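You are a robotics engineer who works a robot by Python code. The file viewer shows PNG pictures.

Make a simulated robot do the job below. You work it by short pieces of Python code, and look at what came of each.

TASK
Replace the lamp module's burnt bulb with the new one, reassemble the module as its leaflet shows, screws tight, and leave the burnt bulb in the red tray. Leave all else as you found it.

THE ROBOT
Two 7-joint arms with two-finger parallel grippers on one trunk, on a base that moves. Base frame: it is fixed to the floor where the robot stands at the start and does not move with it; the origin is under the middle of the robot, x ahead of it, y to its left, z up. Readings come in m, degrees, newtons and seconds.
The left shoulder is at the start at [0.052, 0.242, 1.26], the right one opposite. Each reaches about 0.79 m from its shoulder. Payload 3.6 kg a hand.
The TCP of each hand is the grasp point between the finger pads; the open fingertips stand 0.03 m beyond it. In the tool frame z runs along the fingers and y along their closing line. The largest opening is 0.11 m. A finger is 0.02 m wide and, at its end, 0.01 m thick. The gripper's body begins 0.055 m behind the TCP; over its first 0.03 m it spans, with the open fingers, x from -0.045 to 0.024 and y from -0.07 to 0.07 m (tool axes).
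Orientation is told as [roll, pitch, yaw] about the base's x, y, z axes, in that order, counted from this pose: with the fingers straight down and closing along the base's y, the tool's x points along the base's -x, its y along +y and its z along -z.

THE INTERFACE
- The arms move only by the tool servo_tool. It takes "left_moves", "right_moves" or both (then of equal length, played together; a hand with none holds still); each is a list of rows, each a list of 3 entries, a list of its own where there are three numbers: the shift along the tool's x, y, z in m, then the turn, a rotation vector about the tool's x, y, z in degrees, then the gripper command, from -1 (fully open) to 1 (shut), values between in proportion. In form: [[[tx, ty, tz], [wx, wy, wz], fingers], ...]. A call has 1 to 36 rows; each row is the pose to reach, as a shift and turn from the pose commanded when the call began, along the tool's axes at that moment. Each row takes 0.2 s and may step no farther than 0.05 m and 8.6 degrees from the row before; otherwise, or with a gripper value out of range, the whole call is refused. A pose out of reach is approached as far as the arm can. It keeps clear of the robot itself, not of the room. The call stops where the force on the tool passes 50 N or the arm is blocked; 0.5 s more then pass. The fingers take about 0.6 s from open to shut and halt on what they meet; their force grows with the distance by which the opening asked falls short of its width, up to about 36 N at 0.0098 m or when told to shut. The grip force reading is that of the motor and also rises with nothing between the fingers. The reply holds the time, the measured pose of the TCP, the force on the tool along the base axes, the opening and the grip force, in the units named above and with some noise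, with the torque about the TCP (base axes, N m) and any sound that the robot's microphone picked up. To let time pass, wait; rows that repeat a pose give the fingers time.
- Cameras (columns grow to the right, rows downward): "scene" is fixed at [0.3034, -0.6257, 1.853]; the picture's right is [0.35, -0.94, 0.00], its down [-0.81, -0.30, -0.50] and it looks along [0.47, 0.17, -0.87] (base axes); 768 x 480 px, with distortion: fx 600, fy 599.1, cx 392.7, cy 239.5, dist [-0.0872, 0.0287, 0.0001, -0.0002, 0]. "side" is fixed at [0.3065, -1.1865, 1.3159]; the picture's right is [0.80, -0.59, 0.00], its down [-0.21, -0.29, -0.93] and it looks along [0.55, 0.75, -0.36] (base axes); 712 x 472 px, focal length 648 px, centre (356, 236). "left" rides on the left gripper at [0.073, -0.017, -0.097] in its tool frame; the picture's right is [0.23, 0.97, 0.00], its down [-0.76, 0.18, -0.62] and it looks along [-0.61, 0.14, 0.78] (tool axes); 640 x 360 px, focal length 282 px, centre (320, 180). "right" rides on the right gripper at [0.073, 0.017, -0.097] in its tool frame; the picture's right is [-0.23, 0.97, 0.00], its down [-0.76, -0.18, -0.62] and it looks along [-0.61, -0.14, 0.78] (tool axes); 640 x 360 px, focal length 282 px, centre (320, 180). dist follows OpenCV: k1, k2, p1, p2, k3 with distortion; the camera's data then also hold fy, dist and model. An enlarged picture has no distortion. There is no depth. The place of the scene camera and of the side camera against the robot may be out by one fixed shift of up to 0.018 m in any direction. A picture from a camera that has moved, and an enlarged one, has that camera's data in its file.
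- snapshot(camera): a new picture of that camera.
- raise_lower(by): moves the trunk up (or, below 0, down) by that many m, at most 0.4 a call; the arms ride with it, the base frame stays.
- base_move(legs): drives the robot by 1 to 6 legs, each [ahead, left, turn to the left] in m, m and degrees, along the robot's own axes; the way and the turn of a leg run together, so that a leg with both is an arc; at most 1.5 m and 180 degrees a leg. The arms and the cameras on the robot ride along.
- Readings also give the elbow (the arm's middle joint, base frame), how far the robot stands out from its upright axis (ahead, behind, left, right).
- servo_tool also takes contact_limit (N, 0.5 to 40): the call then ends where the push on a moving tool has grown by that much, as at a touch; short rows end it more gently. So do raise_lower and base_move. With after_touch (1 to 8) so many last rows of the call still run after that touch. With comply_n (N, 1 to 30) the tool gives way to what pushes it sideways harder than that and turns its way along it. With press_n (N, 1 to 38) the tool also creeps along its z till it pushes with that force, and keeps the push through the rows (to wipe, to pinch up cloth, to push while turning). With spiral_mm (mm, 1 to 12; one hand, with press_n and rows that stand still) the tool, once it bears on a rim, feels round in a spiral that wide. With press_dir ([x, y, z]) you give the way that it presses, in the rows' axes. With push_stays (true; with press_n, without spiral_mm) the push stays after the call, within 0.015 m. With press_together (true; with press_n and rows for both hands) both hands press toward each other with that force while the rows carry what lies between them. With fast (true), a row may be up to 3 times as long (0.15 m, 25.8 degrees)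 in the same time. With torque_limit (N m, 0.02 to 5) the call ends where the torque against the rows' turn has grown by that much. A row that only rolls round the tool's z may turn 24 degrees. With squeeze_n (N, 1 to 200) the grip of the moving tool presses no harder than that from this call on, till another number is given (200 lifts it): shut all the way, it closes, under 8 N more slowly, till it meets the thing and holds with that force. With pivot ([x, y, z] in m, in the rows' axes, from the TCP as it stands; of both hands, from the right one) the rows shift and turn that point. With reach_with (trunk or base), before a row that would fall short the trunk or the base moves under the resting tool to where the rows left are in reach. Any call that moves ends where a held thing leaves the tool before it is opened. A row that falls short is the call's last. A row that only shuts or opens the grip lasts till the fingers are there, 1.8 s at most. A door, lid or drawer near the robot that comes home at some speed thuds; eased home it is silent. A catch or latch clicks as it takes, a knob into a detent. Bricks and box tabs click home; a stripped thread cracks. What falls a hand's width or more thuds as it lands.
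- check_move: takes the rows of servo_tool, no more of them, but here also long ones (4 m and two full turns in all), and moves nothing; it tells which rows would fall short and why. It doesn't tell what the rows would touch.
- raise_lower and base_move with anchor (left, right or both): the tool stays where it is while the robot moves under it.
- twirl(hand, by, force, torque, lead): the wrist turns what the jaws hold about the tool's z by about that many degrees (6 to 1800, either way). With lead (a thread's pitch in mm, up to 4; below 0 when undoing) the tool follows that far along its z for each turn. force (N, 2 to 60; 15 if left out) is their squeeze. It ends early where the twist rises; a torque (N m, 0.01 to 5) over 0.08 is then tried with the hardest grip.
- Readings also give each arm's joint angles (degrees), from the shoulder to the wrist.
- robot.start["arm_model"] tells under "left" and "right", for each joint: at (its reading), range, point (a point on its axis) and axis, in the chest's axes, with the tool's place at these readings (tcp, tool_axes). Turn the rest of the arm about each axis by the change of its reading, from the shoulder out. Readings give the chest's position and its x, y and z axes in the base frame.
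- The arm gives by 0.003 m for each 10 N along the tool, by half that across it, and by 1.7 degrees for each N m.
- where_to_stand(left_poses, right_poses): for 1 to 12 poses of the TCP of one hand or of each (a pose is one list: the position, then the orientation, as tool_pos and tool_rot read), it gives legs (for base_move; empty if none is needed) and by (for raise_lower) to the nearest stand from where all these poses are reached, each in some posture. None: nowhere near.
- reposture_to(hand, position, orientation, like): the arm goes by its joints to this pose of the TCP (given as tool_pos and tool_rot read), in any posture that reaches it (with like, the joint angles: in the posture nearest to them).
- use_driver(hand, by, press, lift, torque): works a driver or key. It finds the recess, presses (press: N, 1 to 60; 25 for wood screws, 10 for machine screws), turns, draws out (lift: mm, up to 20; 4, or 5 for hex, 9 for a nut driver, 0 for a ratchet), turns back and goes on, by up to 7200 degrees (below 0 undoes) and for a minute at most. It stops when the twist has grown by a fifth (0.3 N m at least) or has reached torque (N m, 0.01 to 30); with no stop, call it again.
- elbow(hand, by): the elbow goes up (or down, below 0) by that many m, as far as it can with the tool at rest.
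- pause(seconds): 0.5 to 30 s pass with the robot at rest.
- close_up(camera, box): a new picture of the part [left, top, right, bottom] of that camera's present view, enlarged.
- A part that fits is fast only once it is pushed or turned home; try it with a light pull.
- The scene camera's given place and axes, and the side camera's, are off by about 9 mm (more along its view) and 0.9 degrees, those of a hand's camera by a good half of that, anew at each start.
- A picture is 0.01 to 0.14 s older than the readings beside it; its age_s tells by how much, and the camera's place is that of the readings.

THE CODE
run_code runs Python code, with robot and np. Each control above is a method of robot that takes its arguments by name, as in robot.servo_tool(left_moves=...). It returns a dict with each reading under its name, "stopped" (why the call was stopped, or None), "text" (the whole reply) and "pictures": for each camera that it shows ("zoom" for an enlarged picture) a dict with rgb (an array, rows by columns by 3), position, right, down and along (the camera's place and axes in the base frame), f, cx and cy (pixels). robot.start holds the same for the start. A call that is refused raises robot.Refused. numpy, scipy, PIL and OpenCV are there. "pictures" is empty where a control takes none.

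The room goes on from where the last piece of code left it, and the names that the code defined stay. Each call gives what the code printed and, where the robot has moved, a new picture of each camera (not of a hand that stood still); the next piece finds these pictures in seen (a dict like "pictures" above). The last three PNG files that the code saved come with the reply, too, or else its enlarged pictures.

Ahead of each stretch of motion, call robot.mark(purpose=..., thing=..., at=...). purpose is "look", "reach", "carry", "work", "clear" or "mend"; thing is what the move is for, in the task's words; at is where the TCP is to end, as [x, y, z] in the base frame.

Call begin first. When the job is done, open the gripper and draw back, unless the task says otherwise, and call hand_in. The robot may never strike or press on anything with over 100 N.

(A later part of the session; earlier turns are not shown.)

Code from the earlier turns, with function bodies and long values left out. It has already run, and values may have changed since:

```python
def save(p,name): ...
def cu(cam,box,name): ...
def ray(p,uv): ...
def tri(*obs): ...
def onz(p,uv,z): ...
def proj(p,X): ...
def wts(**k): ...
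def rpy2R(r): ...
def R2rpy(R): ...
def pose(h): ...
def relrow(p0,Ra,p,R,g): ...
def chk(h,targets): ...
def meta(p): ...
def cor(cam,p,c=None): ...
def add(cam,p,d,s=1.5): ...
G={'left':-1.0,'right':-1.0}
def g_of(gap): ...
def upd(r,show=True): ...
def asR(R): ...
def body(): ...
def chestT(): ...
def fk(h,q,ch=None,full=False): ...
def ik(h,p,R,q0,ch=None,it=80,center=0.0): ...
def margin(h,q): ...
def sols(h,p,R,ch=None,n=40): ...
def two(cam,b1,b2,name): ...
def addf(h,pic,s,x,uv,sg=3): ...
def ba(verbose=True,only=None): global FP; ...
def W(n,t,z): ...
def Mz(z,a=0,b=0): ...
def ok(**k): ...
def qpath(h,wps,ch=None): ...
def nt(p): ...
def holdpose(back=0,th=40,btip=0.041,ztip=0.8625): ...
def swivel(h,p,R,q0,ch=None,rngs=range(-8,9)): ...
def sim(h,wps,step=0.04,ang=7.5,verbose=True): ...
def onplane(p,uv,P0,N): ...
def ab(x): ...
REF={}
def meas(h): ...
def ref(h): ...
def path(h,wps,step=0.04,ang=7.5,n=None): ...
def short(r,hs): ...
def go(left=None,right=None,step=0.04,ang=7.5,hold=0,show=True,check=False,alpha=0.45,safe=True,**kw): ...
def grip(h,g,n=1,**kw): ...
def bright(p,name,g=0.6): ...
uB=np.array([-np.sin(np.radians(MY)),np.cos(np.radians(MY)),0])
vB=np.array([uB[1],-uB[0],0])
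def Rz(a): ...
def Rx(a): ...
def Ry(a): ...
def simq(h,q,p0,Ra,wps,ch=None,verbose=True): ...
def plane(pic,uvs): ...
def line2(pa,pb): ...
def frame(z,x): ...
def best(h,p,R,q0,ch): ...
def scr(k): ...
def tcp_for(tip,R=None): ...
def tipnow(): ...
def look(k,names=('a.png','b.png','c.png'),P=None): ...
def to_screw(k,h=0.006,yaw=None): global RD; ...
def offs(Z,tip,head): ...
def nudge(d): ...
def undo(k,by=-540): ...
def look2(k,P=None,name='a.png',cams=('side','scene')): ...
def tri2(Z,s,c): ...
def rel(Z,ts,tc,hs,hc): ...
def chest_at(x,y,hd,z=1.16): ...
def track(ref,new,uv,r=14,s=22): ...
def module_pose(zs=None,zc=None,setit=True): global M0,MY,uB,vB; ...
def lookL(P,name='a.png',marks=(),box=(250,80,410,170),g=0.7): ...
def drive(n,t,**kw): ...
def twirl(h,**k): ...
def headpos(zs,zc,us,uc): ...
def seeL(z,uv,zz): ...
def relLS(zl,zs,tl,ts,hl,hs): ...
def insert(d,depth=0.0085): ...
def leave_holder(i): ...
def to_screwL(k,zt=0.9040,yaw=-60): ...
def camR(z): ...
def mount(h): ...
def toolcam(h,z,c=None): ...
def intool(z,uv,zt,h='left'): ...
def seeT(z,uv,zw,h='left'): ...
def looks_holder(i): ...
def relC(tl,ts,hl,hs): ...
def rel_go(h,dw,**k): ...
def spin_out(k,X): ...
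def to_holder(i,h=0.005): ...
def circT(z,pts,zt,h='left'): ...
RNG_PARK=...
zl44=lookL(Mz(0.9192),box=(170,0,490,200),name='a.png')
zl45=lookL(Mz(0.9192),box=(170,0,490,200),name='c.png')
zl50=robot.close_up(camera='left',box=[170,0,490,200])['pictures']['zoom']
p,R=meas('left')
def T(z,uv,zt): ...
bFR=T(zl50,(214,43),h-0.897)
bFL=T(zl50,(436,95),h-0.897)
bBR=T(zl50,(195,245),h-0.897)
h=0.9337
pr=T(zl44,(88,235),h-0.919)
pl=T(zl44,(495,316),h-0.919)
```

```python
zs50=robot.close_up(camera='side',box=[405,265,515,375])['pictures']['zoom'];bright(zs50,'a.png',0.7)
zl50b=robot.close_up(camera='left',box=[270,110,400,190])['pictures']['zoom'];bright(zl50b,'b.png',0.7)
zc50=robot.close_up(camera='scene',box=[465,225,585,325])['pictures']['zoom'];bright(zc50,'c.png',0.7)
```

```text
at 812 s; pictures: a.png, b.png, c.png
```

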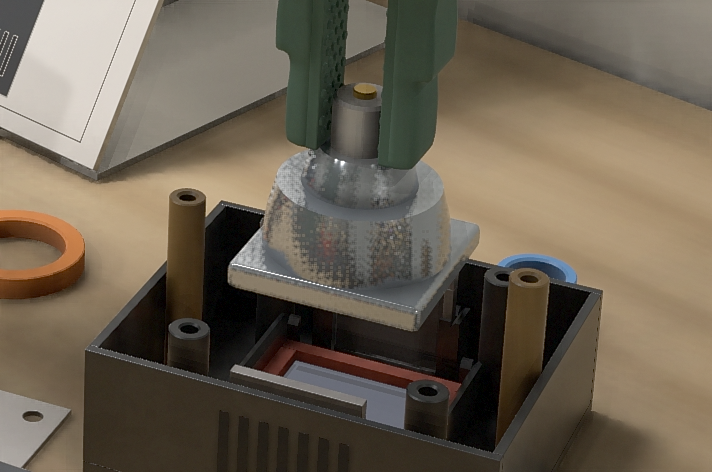

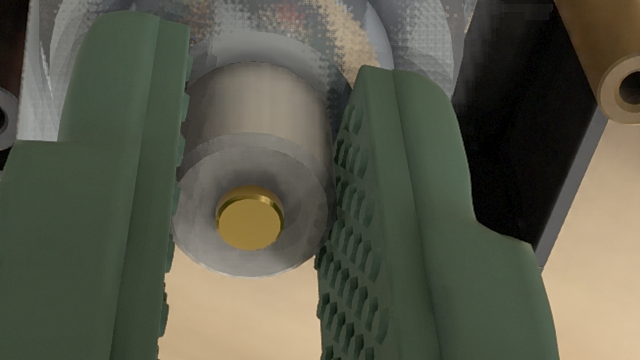

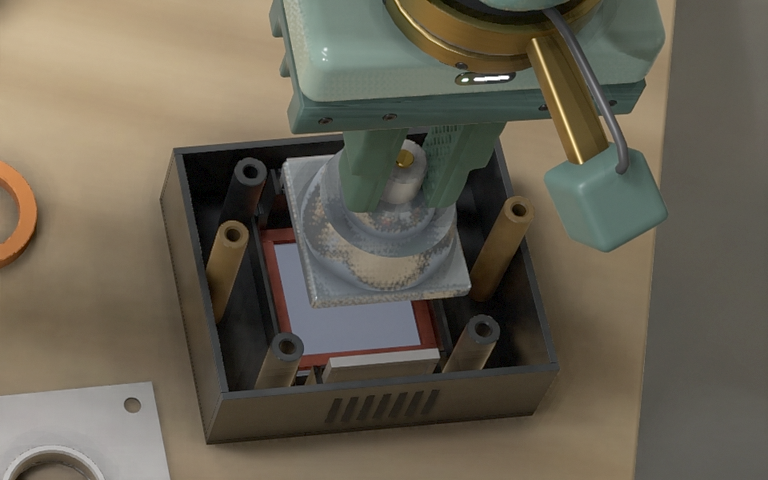

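```python
S=cor('side',zs50);C=cor('scene',zc50)
pts={'contact':((365,89),(404,157)),'postL':((187,195),(232,232)),'postR':((528,276),(517,209)),'bFL':((189,328),(286,346)),'bFR':((427,389),(483,328)),
 'flFL':((229,266),(312,299)),'flFR':((417,311),(470,286))}
X={}
for k,(a,b) in pts.items():
    X[k],e=tri((S,a),(C,b));print(k,X[k],e,ab(X[k]) if True else '')
mid=(X['postL']+X['postR'])/2;print('mid',mid,'contact-mid',X['contact']-mid, 'along vB',(X['contact']-mid)@vB,'uB',(X['contact']-mid)@uB)
fm=(X['flFL']+X['flFR'])/2;print('front edge', (fm-mid)@vB,(fm-mid)@uB,np.linalg.norm(X['flFL']-X['flFR']))
print(p)
print(intool(zl50b,(250,224),0.0145))
```

```text
contact [ 0.8359 -0.6806  0.9667] [0.0001, 0.0001] [ 0.0013 -0.0004  0.9667]
postL [ 0.8128 -0.6321  0.9192] [0.0002, 0.0002] [0.001  0.0533 0.9192]
postR [ 0.8572 -0.7275  0.9192] [0.0001, 0.0001] [ 0.0007 -0.052   0.9192]
bFL [ 0.7868 -0.6627  0.8968] [0.0, 0.0] [-0.0356  0.0365  0.8968]
bFR [ 0.8174 -0.7283  0.8974] [0.0003, 0.0003] [-0.0357 -0.0359  0.8974]
flFL [ 0.7988 -0.6661  0.9149] [0.0001, 0.0001] [-0.0262  0.0284  0.9149]
flFR [ 0.8223 -0.7183  0.916 ] [0.0002, 0.0002] [-0.027  -0.0288  0.916 ]
mid [ 0.835  -0.6798  0.9192] contact-mid [ 0.0009 -0.0008  0.0475] along vB 0.0004926124077298201 uB -0.0010750882796386261
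front edge -0.027402768093054683 -0.0008538167751242779 0.05726064298214772
[ 0.8336 -0.6808  0.9795]
[-0.0029  0.0003  0.0145]
at 812 s; pictures: none, as the robot has not moved
```

```python
d=-0.0011*vB+0.0008*uB
p,R=meas('left');REF['left']=(p,R)
tgt=p+d
robot.mark(purpose='carry',thing='new bulb',at=[float(tgt[0]),float(tgt[1]),0.932])
r=go(left=[(np.r_[tgt[:2],0.965],None,None),(np.r_[tgt[:2],0.9305],None,None)],step=0.005,contact_limit=4)
zl51=robot.close_up(camera='left',box=[170,0,490,200])['pictures']['zoom'];bright(zl51,'a.png',0.6)
zs51=robot.close_up(camera='side',box=[405,275,515,385])['pictures']['zoom'];bright(zs51,'b.png',0.7)
zc51=robot.close_up(camera='scene',box=[465,225,585,325])['pictures']['zoom'];bright(zc51,'c.png',0.7)
```

```text
t 814.7 STOP: stopped in row 11 (left hand): the force on the tool changed by as much as was asked; the commanded pose now l
   left [0.8336, -0.6801, 0.9325] [0.0, -0.2, 23.9] F [-0.2, -0.7, -0.1] T [0.04, 0.0, 0.02] gap 0.0168 25.2 q [76, 53, -64, 87, 116, -118, 142] elbz 1.0976
at 815 s; pictures: scene, left, side, a.png, b.png, c.png
```

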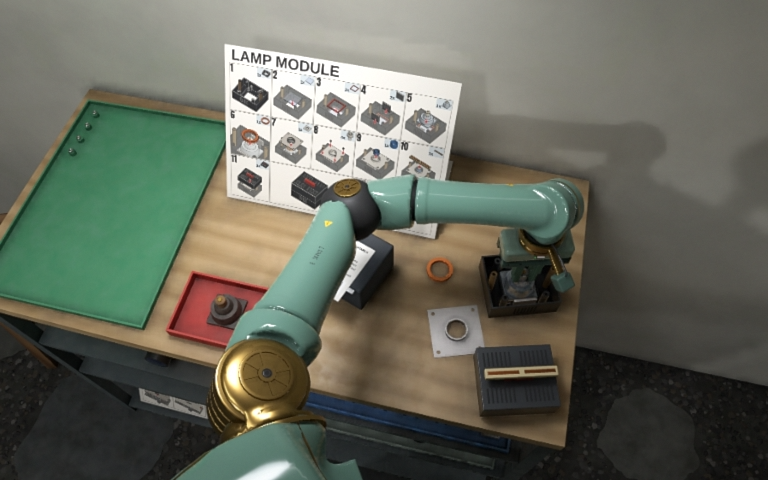

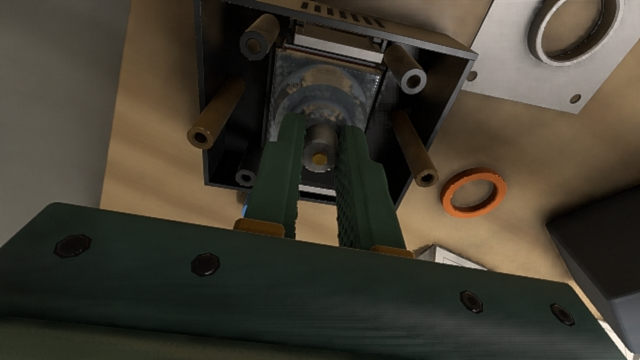

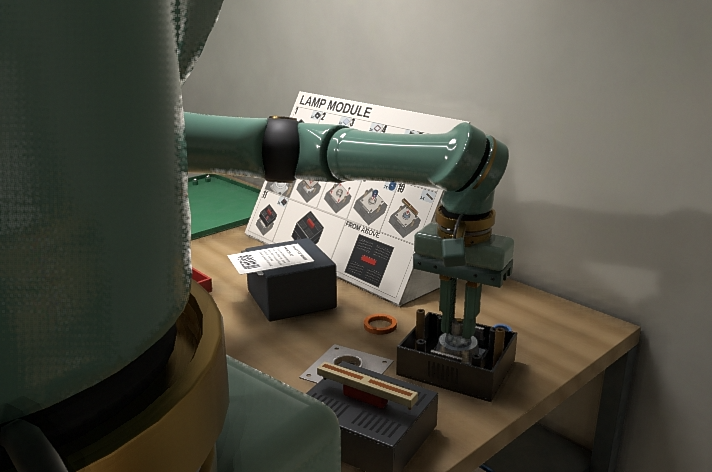

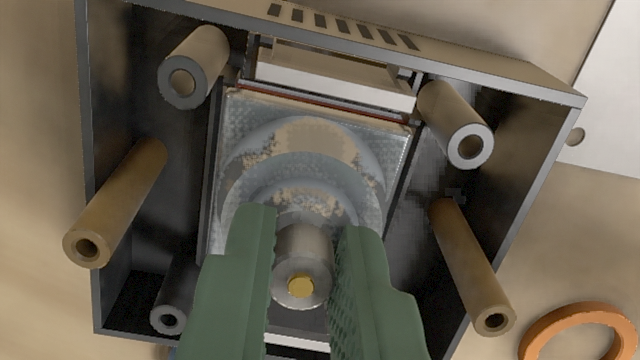

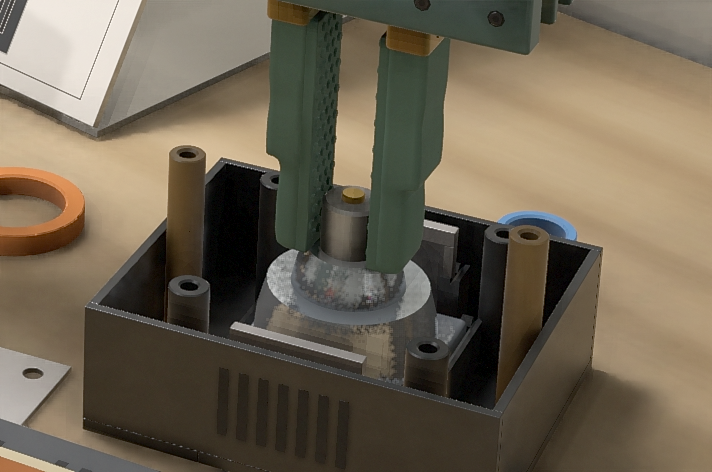

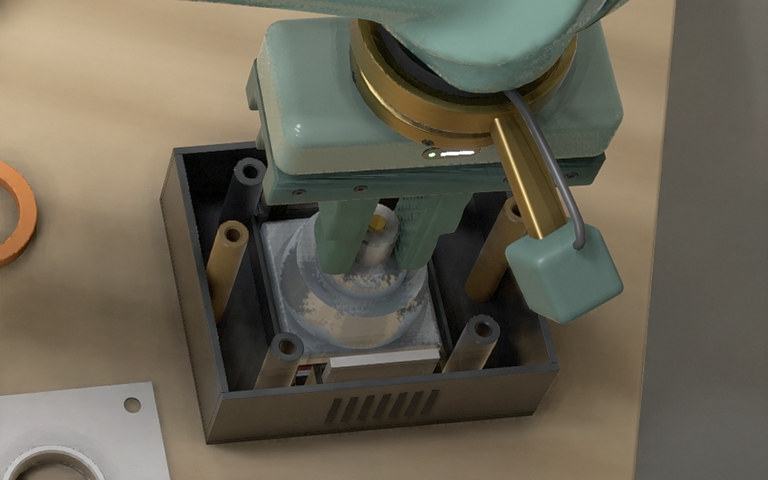

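```python
print(tri((cor('side',zs51),(353,192)),(cor('scene',zc51),(377,221))))
zr=robot.close_up(camera='scene',box=[410,245,470,295])['pictures']['zoom'];bright(zr,'a.png',0.8)
zr2=robot.close_up(camera='side',box=[350,305,410,345])['pictures']['zoom'];bright(zr2,'b.png',0.8)
print(RNG_PARK)
print(proj(cor('scene',zr),np.array([0.8228,-0.5363,0.856])),proj(cor('side',zr2),np.array([0.8228,-0.5363,0.856])))
```

```text
(array([ 0.8347, -0.6805,  0.9195]), [0.0002, 0.0002])
(array([ 0.8228, -0.5363,  0.8817]), array([[-0.9048, -0.4258,  0.0039],
       [-0.4258,  0.9048, -0.0001],
       [-0.0035, -0.0017, -1.    ]]))
[382.0575 229.3863] [360.7565 203.0166]
at 815 s; pictures: a.png, b.png
```

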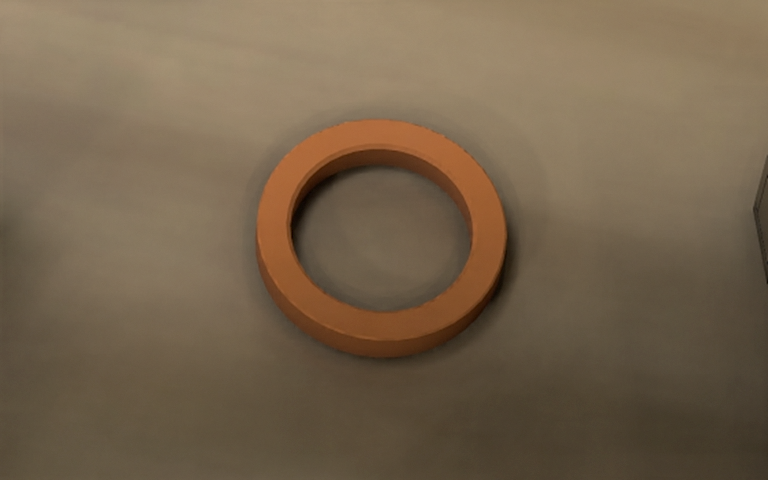

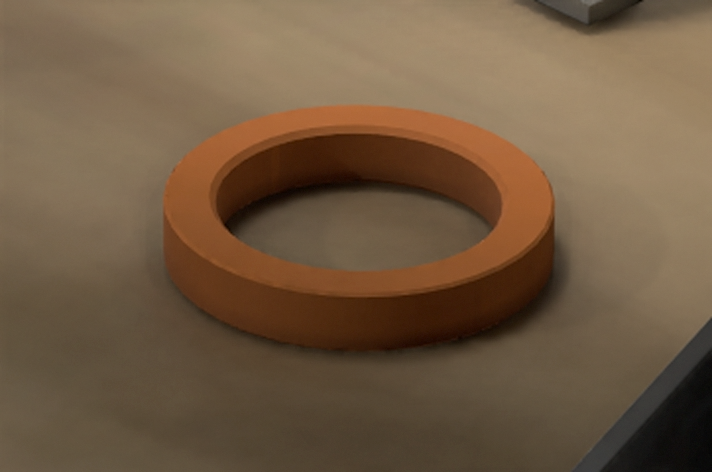

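```python
RG,e=tri((cor('scene',zr),(382,230)),(cor('side',zr2),(358.5,200)));print(RG,e)
p,R=meas('left');REF['left']=(p,R)
Rr=rpy2R([0,0,25.0])
robot.mark(purpose='clear',thing='new bulb',at=[float(p[0]),float(p[1]),0.97])
grip('left',g_of(0.032),2)
robot.mark(purpose='reach',thing='orange ring',at=[float(RG[0]),float(RG[1]),0.881])
r=go(left=[(np.r_[p[:2],0.962],None,g_of(0.034)),(np.r_[p[:2]+0.15*(RG-p)[:2],0.975],Rr,g_of(0.045)),(np.r_[p[:2]+0.8*(RG-p)[:2],0.965],Rr,g_of(0.060)),(np.r_[RG[:2],0.925],Rr,g_of(0.060)),(np.r_[RG[:2],0.90],Rr,g_of(0.060))],step=0.025)
zl52=robot.close_up(camera='left',box=[170,0,490,200])['pictures']['zoom'];bright(zl52,'a.png',0.7)
```

```text
[ 0.8224 -0.5364  0.8566] [0.0, 0.0]
t 815.5 
   left [0.8324, -0.6787, 0.9312] [0.0, -0.2, 23.9] F [0.3, -0.6, -0.6] T [0.01, 0.01, -0.01] gap 0.0322 0.1 q [76, 53, -64, 87, 116, -118, 142] elbz 1.0976
t 818.1 
   left [0.8221, -0.5359, 0.8994] [0.1, 0.0, 24.7] F [0.0, 0.6, 0.3] T [0.02, 0.0, 0.01] gap 0.0603 0.1 q [64, 79, -64, 106, 112, -99, 129] elbz 1.1285
at 818 s; pictures: scene, left, side, a.png
```

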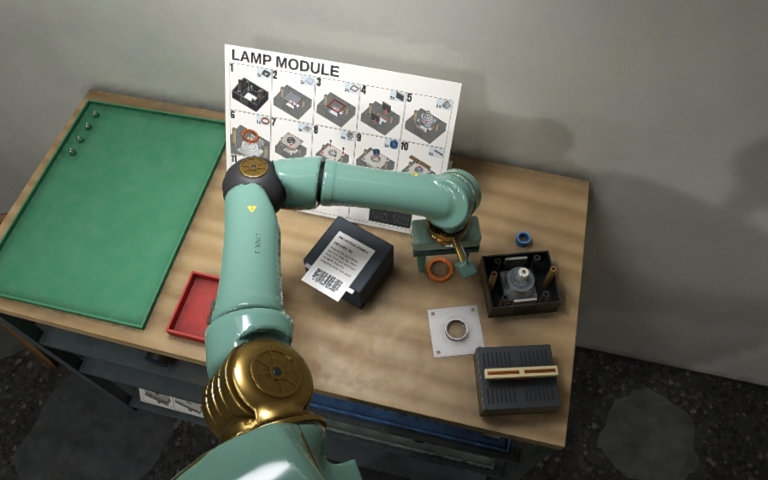

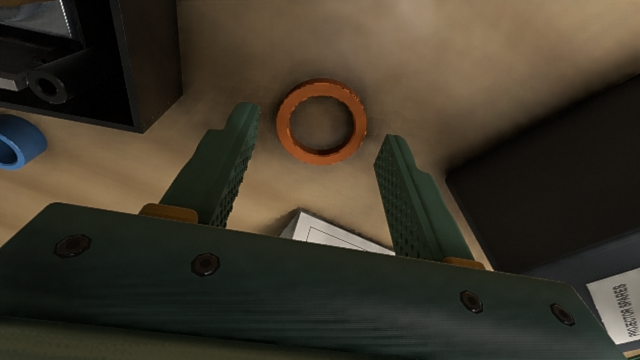

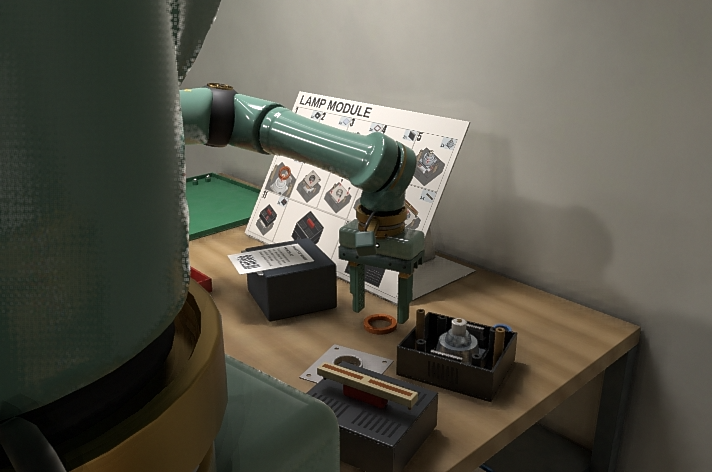

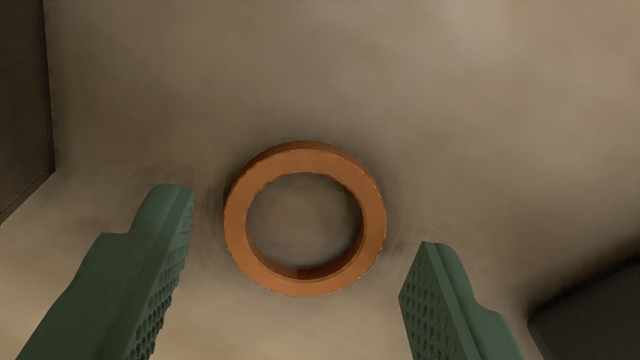

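```python
p,R=meas('left')
c=circT(zl52,[(224,222),(305,149),(386,225),(305,297),(248,277),(364,275)],p[2]-0.8566)
Pw=p+R@c;print(Pw)
module_pose()
zs52=robot.close_up(camera='side',box=[405,275,515,385])['pictures']['zoom'];bright(zs52,'b.png',0.7)
zc52=robot.close_up(camera='scene',box=[465,235,585,325])['pictures']['zoom'];bright(zc52,'c.png',0.7)
```

```text
circle centre in tool [-0.0015  0.0008] dia 0.0485
[ 0.8231 -0.5345  0.8566]
module [ 0.8345 -0.6807] yaw 25.09 moved [ 0. -0.] n 6 res 0.0002
at 818 s; pictures: b.png, c.png
```

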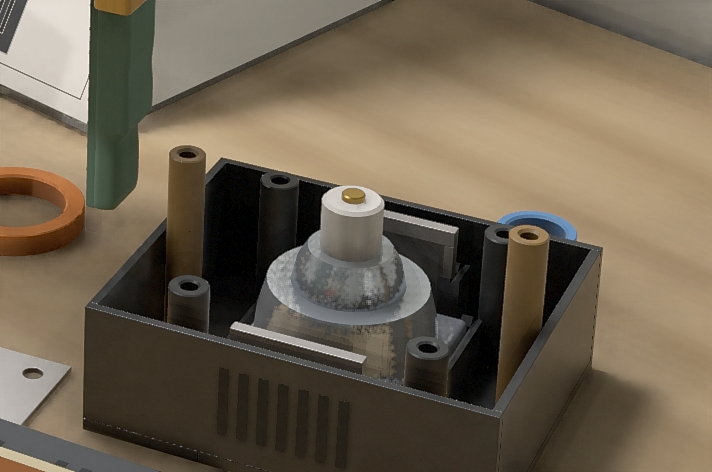

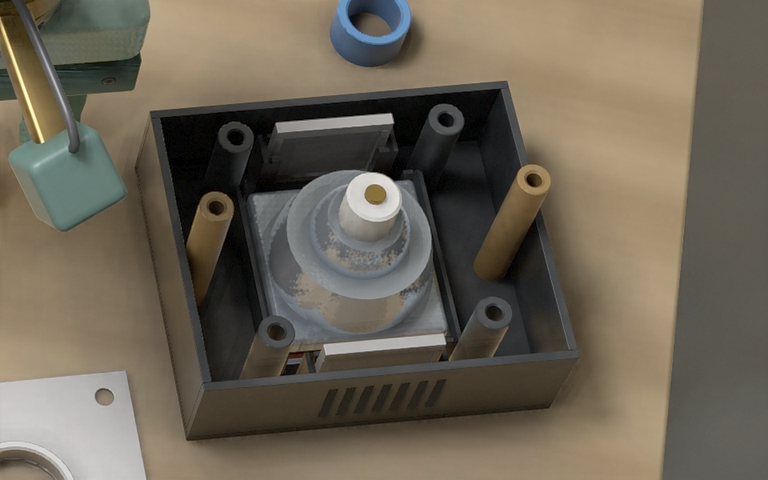

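```python
print(tri((cor('side',zs52),(353,193)),(cor('scene',zc52),(375,194))))
p,R=meas('left');REF['left']=(p,R)
tg=np.array([0.8230,-0.5349,0.8815])
r=go(left=[(tg+[0,0,0.008],None,g_of(0.057)),(tg,None,g_of(0.056))],step=0.006,contact_limit=5)
grip('left',1.0,2)
zl53=robot.close_up(camera='left',box=[170,0,490,200])['pictures']['zoom'];bright(zl53,'a.png',0.7)
```

```text
(array([ 0.8344, -0.6804,  0.9191]), [0.0001, 0.0001])
t 819.3 
   left [0.8215, -0.5345, 0.8826] [0.2, 0.0, 24.7] F [0.3, 0.2, -0.1] T [0.03, 0.0, -0.02] gap 0.0569 0.1 q [62, 79, -65, 105, 109, -96, 128] elbz 1.1253
t 820.0 
   left [0.8218, -0.5344, 0.8824] [0.2, 0.0, 24.7] F [-0.5, -0.2, 0.5] T [-0.01, 0.01, -0.01] gap 0.0467 35.7 q [62, 79, -65, 105, 109, -96, 127] elbz 1.1253
at 820 s; pictures: scene, left, side, a.png
```

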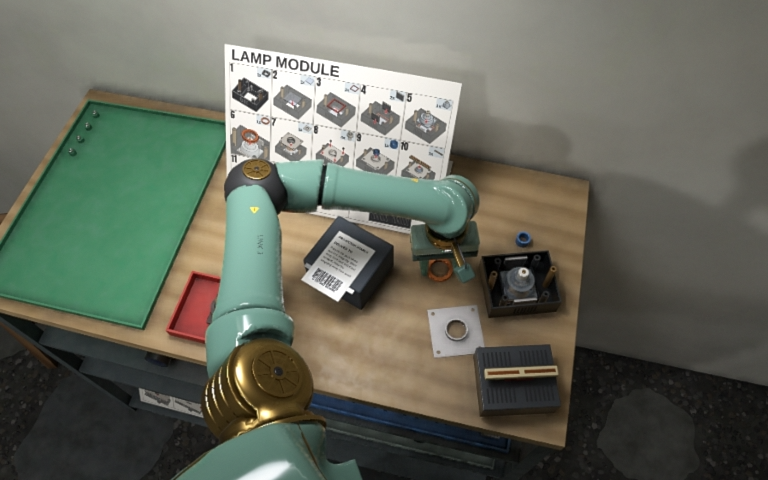

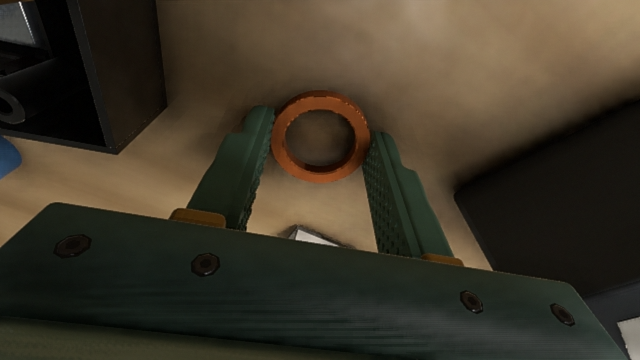

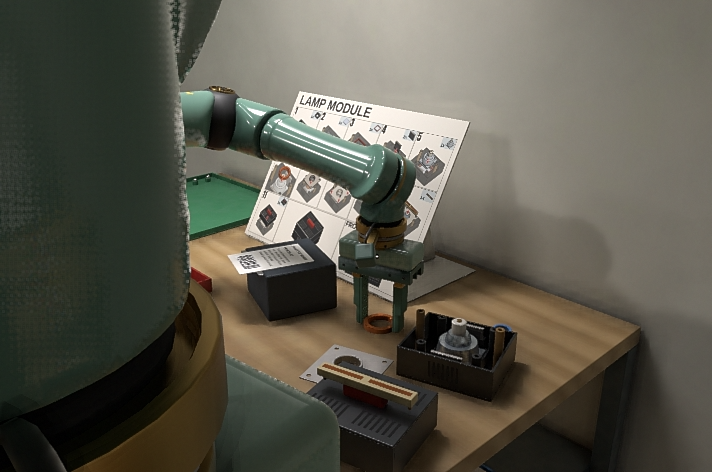

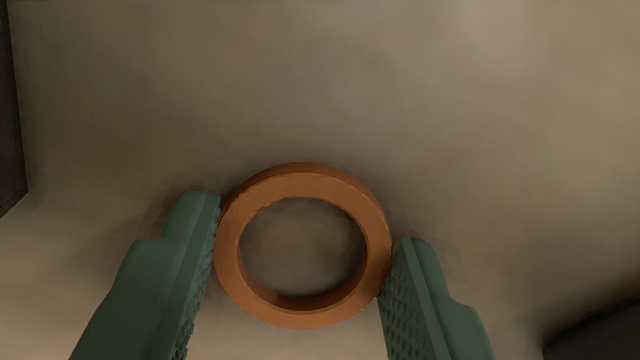

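```python
cR=circT(zl53,[(214,250),(305,171),(392,252),(305,328),(241,307),(368,305)],0.0258)
p,R=meas('left');REF['left']=(p,R)
off=Rr@np.r_[cR[:2],0];B0=np.array([0.8344,-0.6805,0]);tg=B0-off
robot.mark(purpose='carry',thing='orange ring',at=[float(tg[0]),float(tg[1]),0.922])
r=go(left=[(np.r_[p[:2],0.925],Rr,None),(np.r_[p[:2]+0.2*(tg-p)[:2],0.965],Rr,None),(np.r_[p[:2]+0.85*(tg-p)[:2],0.972],Rr,None),(np.r_[tg[:2],0.968],Rr,None),(np.r_[tg[:2],0.955],Rr,None)],step=0.02)
zl54=robot.close_up(camera='left',box=[170,0,490,200])['pictures']['zoom'];bright(zl54,'a.png',0.7)
zs54=robot.close_up(camera='side',box=[405,275,515,385])['pictures']['zoom'];bright(zs54,'b.png',0.7)
```

```text
circle centre in tool [-0.001   0.0002] dia 0.0485
t 823.1 
   left [0.8326, -0.6808, 0.9556] [-0.1, 0.1, 25.3] F [-1.0, 0.2, 0.0] T [-0.02, -0.01, 0.01] gap 0.0467 36.2 q [79, 54, -64, 87, 119, -121, 145] elbz 1.1095
at 823 s; pictures: scene, left, side, a.png, b.png
```

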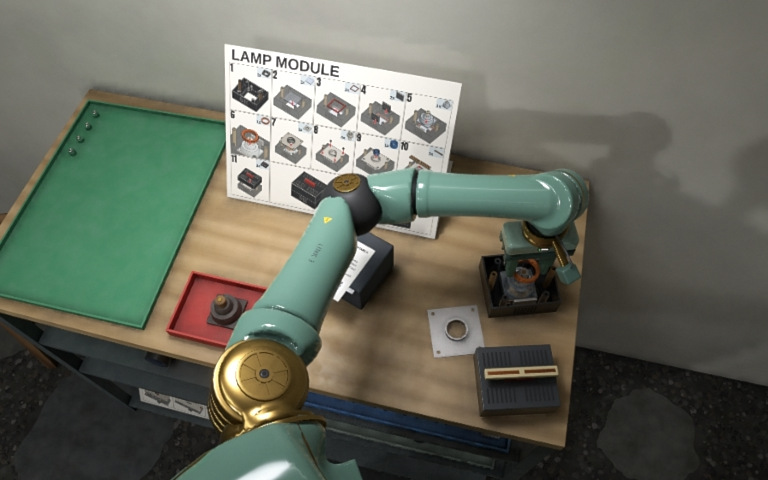

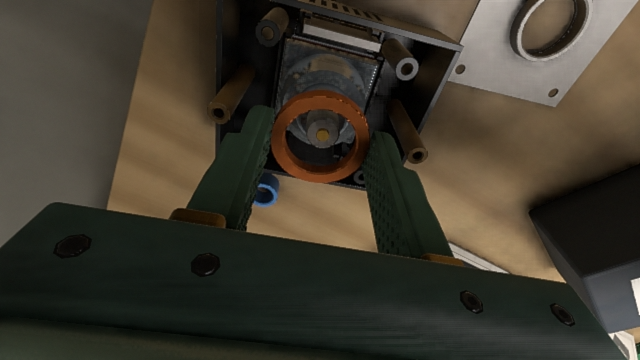

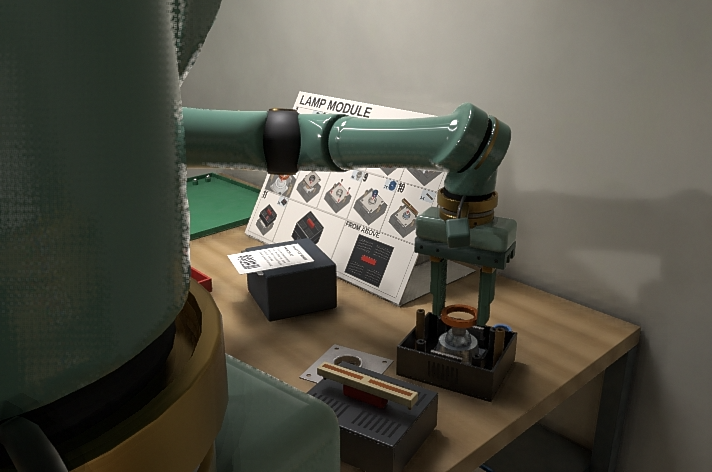

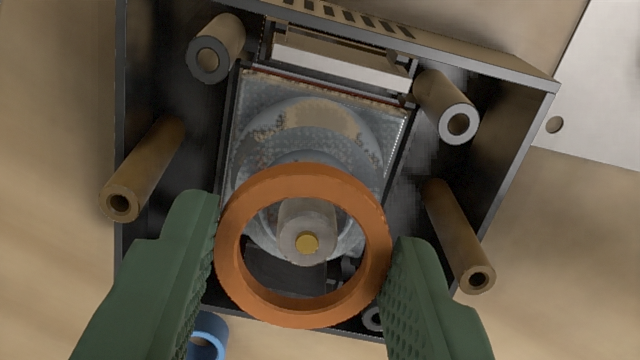

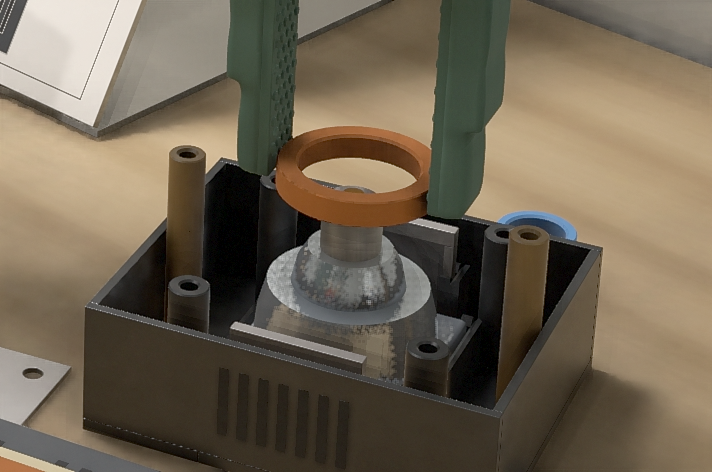

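```python
p,R=meas('left');REF['left']=(p,R)
c=intool(zl54,(306.5,243),p[2]-0.9192);pm=(intool(zl54,(120,204),p[2]-0.919)+intool(zl54,(478,280),p[2]-0.919))/2
print(c,pm,cR)
d=R@np.r_[((c+pm)/2-cR)[:2],0];print(d)
tg=p+d
r=go(left=[(np.r_[tg[:2],0.942],None,None),(np.r_[tg[:2],0.9205],None,None)],step=0.005,contact_limit=3)
zl55=robot.close_up(camera='left',box=[170,0,490,200])['pictures']['zoom'];bright(zl55,'a.png',0.7)
zs55=robot.close_up(camera='side',box=[405,275,515,385])['pictures']['zoom'];bright(zs55,'b.png',0.7)
```

```text
[-0.0019  0.0014  0.0364] [-0.0022  0.0018  0.0366] [-0.001   0.0002  0.0258]
[ 0.0004  0.0017 -0.    ]
t 825.6 STOP: stopped in row 9 (left hand): the force on the tool changed by as much as was asked; the commanded pose now li
   left [0.8353, -0.6802, 0.9222] [0.0, 0.1, 25.3] F [0.1, 0.4, 0.0] T [0.02, 0.0, -0.01] gap 0.0467 35.7 q [75, 53, -64, 86, 114, -116, 141] elbz 1.0969
at 826 s; pictures: scene, left, side, a.png, b.png
```

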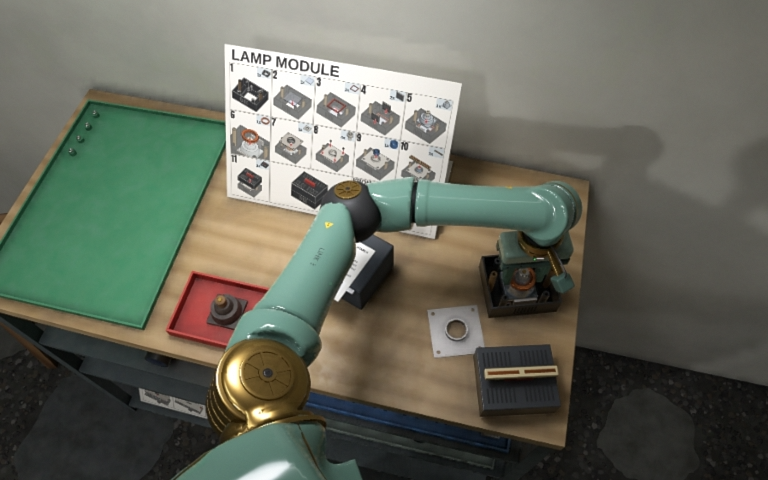

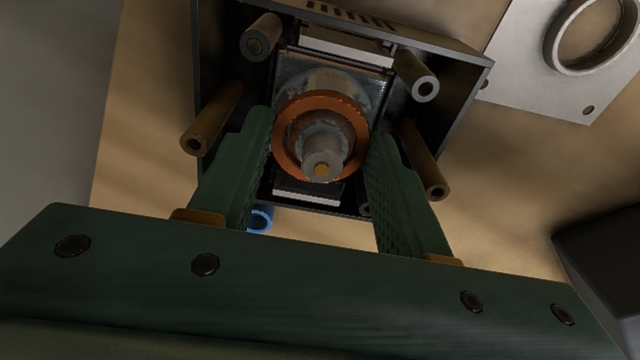

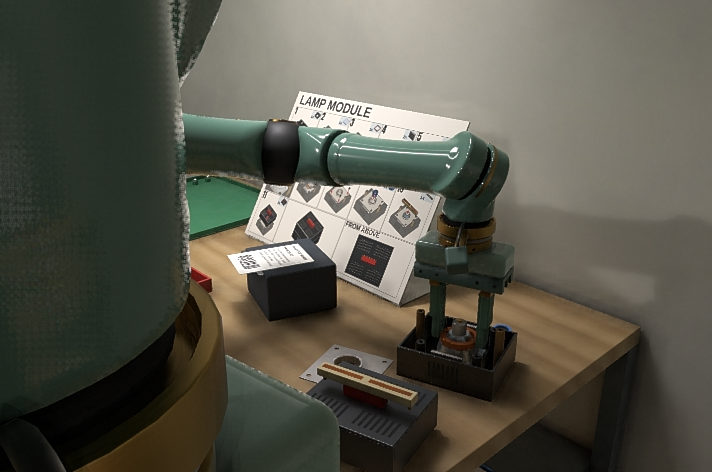

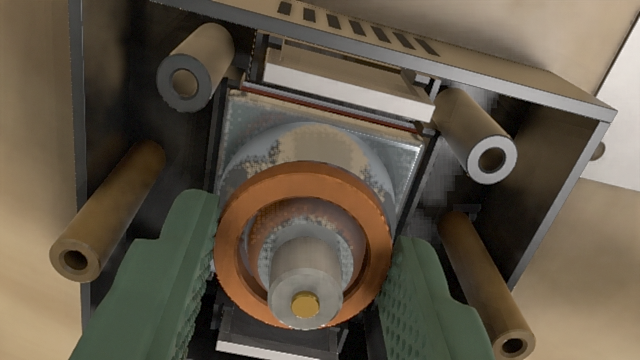

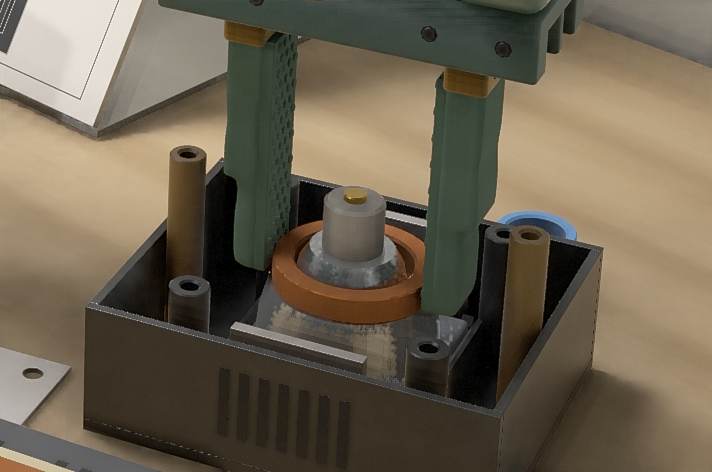

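```python
p,R=meas('left');REF['left']=(p,R)
print(intool(zl55,(305,304),p[2]-0.9192))
robot.mark(purpose='clear',thing='orange ring',at=[float(p[0]),float(p[1]),0.97])
grip('left',g_of(0.055),2)
PL=np.array([0.7183,-0.5998,0]);Rp=rpy2R([0,0,24.7-90])
robot.mark(purpose='reach',thing='plate',at=[float(PL[0]),float(PL[1]),0.884])
w=[(np.r_[p[:2],0.962],None,None),(np.r_[p[:2]+0.15*(PL-p)[:2],0.977],rpy2R([0,0,12]),None),(np.r_[p[:2]+0.85*(PL-p)[:2],0.965],rpy2R([0,0,-55]),None),(np.r_[PL[:2],0.93],Rp,None),(np.r_[PL[:2],0.902],Rp,None)]
sim('left',w)
r=go(left=w,step=0.025)
zl56=robot.close_up(camera='left',box=[170,0,490,240])['pictures']['zoom'];bright(zl56,'a.png',0.8)
zs56=robot.close_up(camera='side',box=[405,275,515,385])['pictures']['zoom'];bright(zs56,'b.png',0.7)
zc56=robot.close_up(camera='scene',box=[465,235,585,325])['pictures']['zoom'];bright(zc56,'c.png',0.7)
```

```text
[0.0004 0.0006 0.003 ]
t 826.3 
   left [0.8356, -0.6801, 0.9202] [0.0, 0.2, 25.3] F [-0.6, 0.1, 0.0] T [0.0, 0.01, -0.03] gap 0.0549 0.0 q [75, 53, -64, 86, 114, -116, 141] elbz 1.0969
sim left min elbow [ 0.684 -0.386  1.079] end elbow [ 0.684 -0.386  1.079] margin 21 err 0.0000 q [  53.   68.  -51.  122.  112. -115.   69.]
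t 830.2 
   left [0.7159, -0.5994, 0.9032] [0.1, -0.2, -65.1] F [-0.6, -0.7, 0.1] T [0.0, -0.01, 0.04] gap 0.0549 0.0 q [54, 68, -52, 123, 111, -114, 69] elbz 1.0847
at 830 s; pictures: scene, left, side, a.png, b.png, c.png
```

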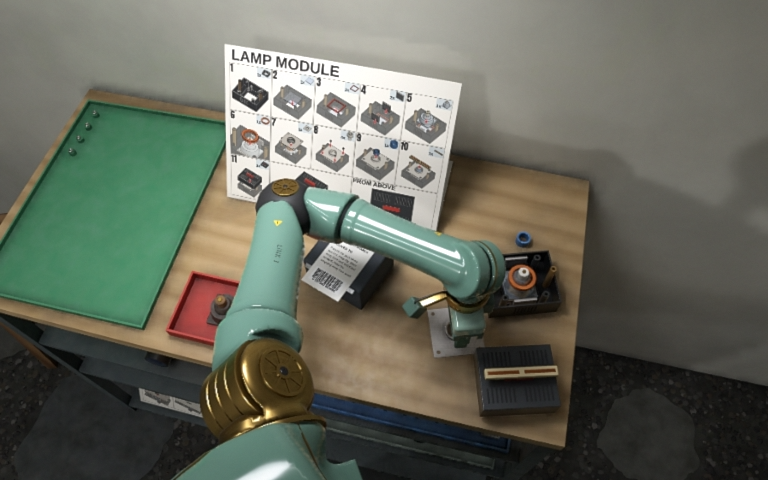

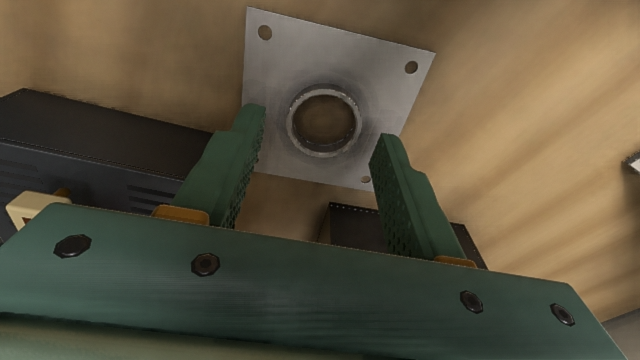

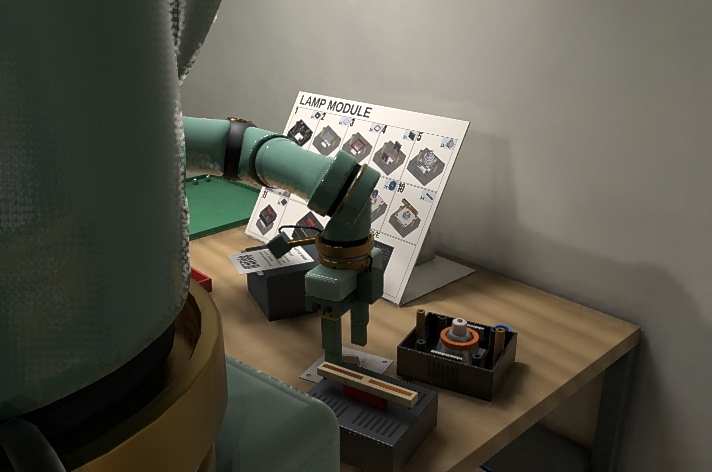

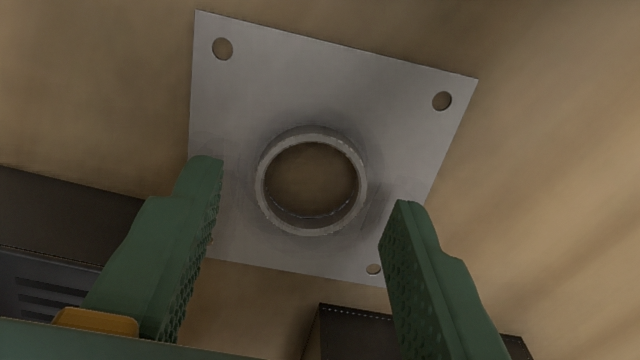

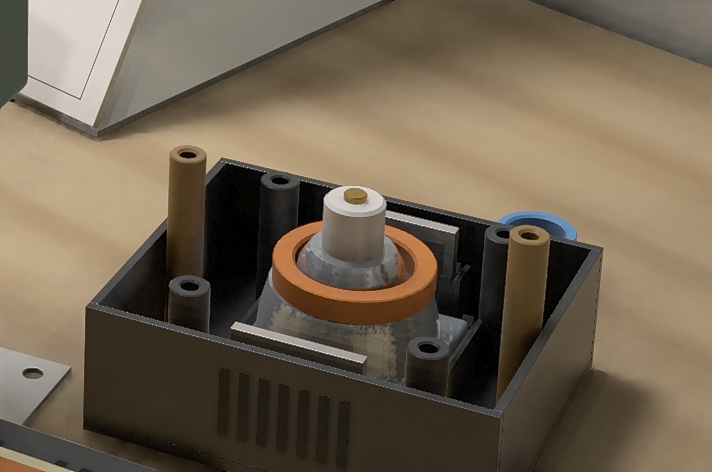

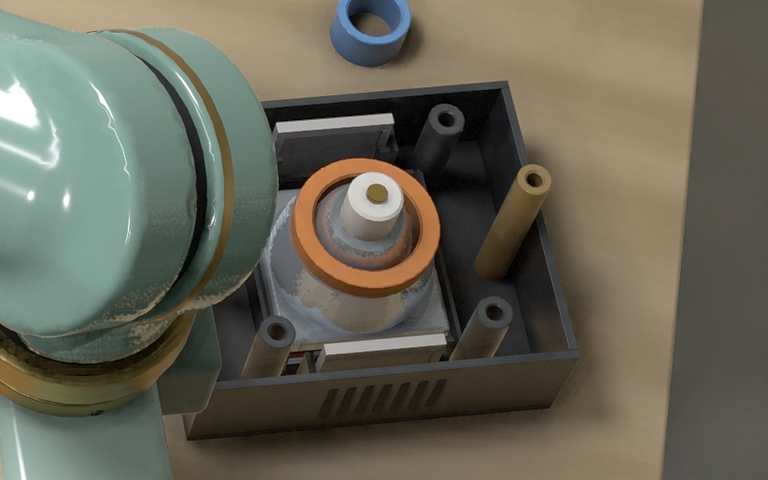

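```python
X,e=tri((cor('side',zs56),(354.5,260)),(cor('scene',zc56),(366,223)));print('ring',X,ab(X),e)
X,e=tri((cor('side',zs56),(355.5,193)),(cor('scene',zc56),(377,193)));print('contact',X,ab(X),e)
p,R=meas('left')
h1,h2,h3=[intool(zl56,uv,p[2]-0.8517) for uv in[(222,48),(442,101),(374,269)]]
print(h1,h2,h3,(h1+h3)/2,np.linalg.norm(h1-h2),np.degrees(np.arctan2(*(h2-h1)[:2])),np.degrees(np.arctan2(-(h2-h3)[1],(h2-h3)[0])))
c=circT(zl56,[(255,184),(311,133),(368,186),(310,236)],p[2]-0.859)
print(p+R@c)
```

```text
ring [ 0.8355 -0.6816  0.8967] [ 0.0005 -0.0011  0.8967] [0.0001, 0.0001]
contact [ 0.8349 -0.6809  0.9192] [ 0.0003 -0.0003  0.9192] [0.0, 0.0]
[ 0.0361 -0.0354  0.0515] [0.0371 0.0373 0.0515] [-0.0352  0.0385  0.0515] [0.0005 0.0016 0.0515] 0.07267364081951892 0.7634696208005818 0.9629191651215463
circle centre in tool [-0.0005  0.002 ] dia 0.0406
[ 0.7181 -0.5991  0.859 ]
at 830 s; pictures: none, as the robot has not moved
```

```python
p,R=meas('left');REF['left']=(p,R)
tg=p+R@np.array([0,0.0017,0]);Rp=rpy2R([0,0,-64.5])
r=go(left=[(np.r_[tg[:2],0.892],Rp,g_of(0.052)),(np.r_[tg[:2],0.882],Rp,g_of(0.050))],step=0.004,contact_limit=2)
zs57=robot.close_up(camera='side',box=[310,325,390,385])['pictures']['zoom'];bright(zs57,'b.png',0.7)
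zl57=robot.close_up(camera='left',box=[170,0,490,240])['pictures']['zoom'];bright(zl57,'a.png',0.8)
```

```text
t 832.2 STOP: stopped in row 7 (left hand): the force on the tool changed by as much as was asked; the commanded pose now li
   left [0.7197, -0.5976, 0.8827] [-0.4, 0.1, -64.5] F [0.5, 0.7, 1.5] T [0.06, -0.05, 0.02] gap 0.0507 0.1 q [51, 68, -52, 121, 108, -110, 66] elbz 1.0769
at 832 s; pictures: scene, left, side, b.png, a.png
```

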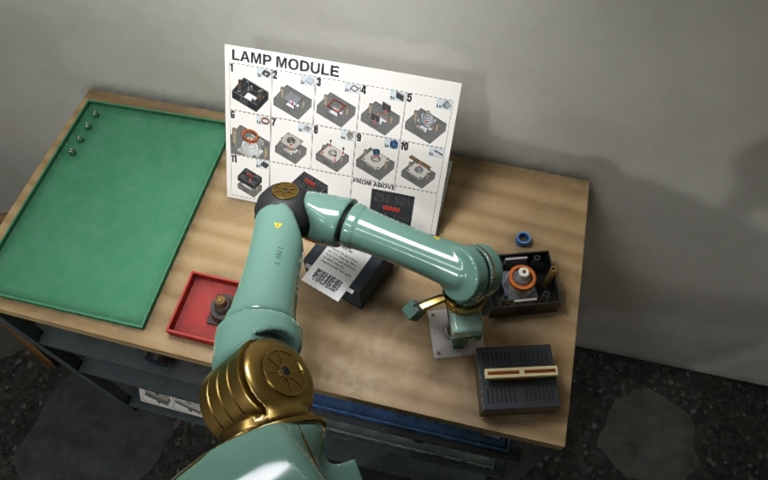

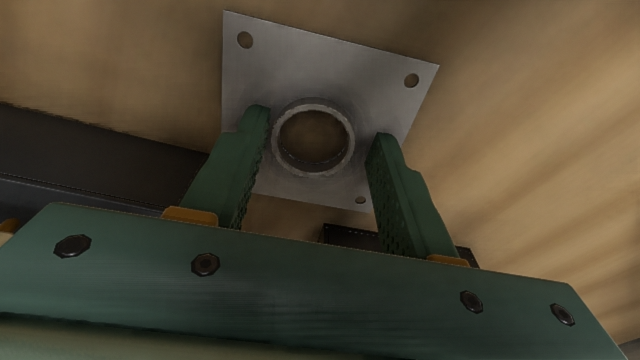

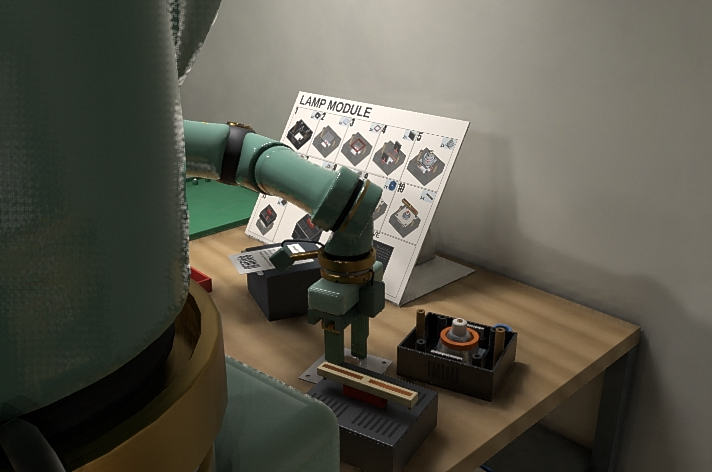

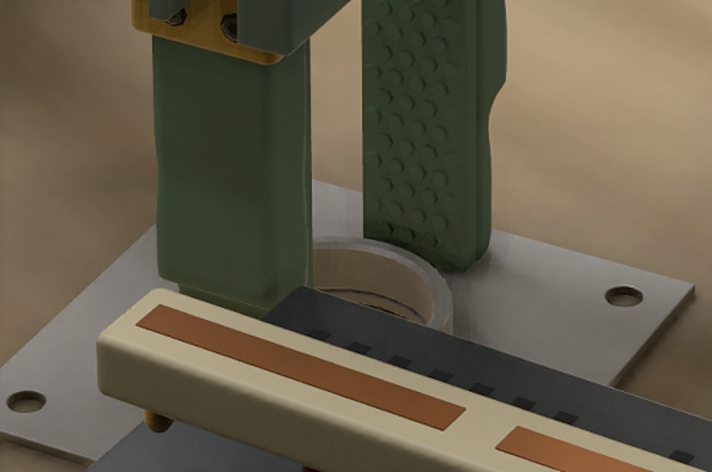

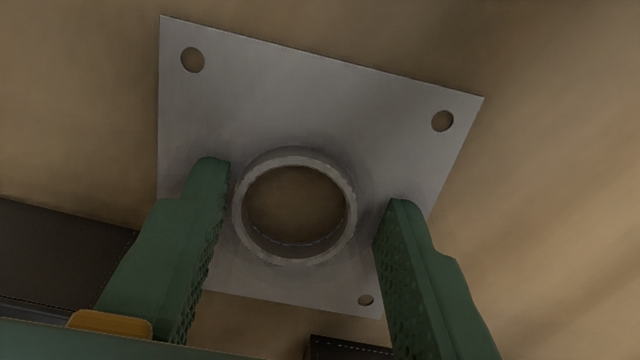

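```python
r=robot.servo_tool(left_moves=[[[0,-0.0008,-0.0003],[0,0,0],1.0]]*4);upd(r,False);short(r,['left']);G['left']=1.0;REF.clear()
zl58=robot.close_up(camera='left',box=[170,0,490,240])['pictures']['zoom'];bright(zl58,'a.png',0.8)
zs58=robot.close_up(camera='side',box=[310,325,390,385])['pictures']['zoom'];bright(zs58,'b.png',0.7)
```

```text
t 833.5 
   left [0.7185, -0.5992, 0.8821] [-0.2, 0.1, -64.8] F [0.6, -0.1, 0.2] T [-0.04, 0.03, 0.01] gap 0.0388 35.7 q [51, 68, -53, 121, 108, -111, 67] elbz 1.0758
at 833 s; pictures: scene, left, side, a.png, b.png
```

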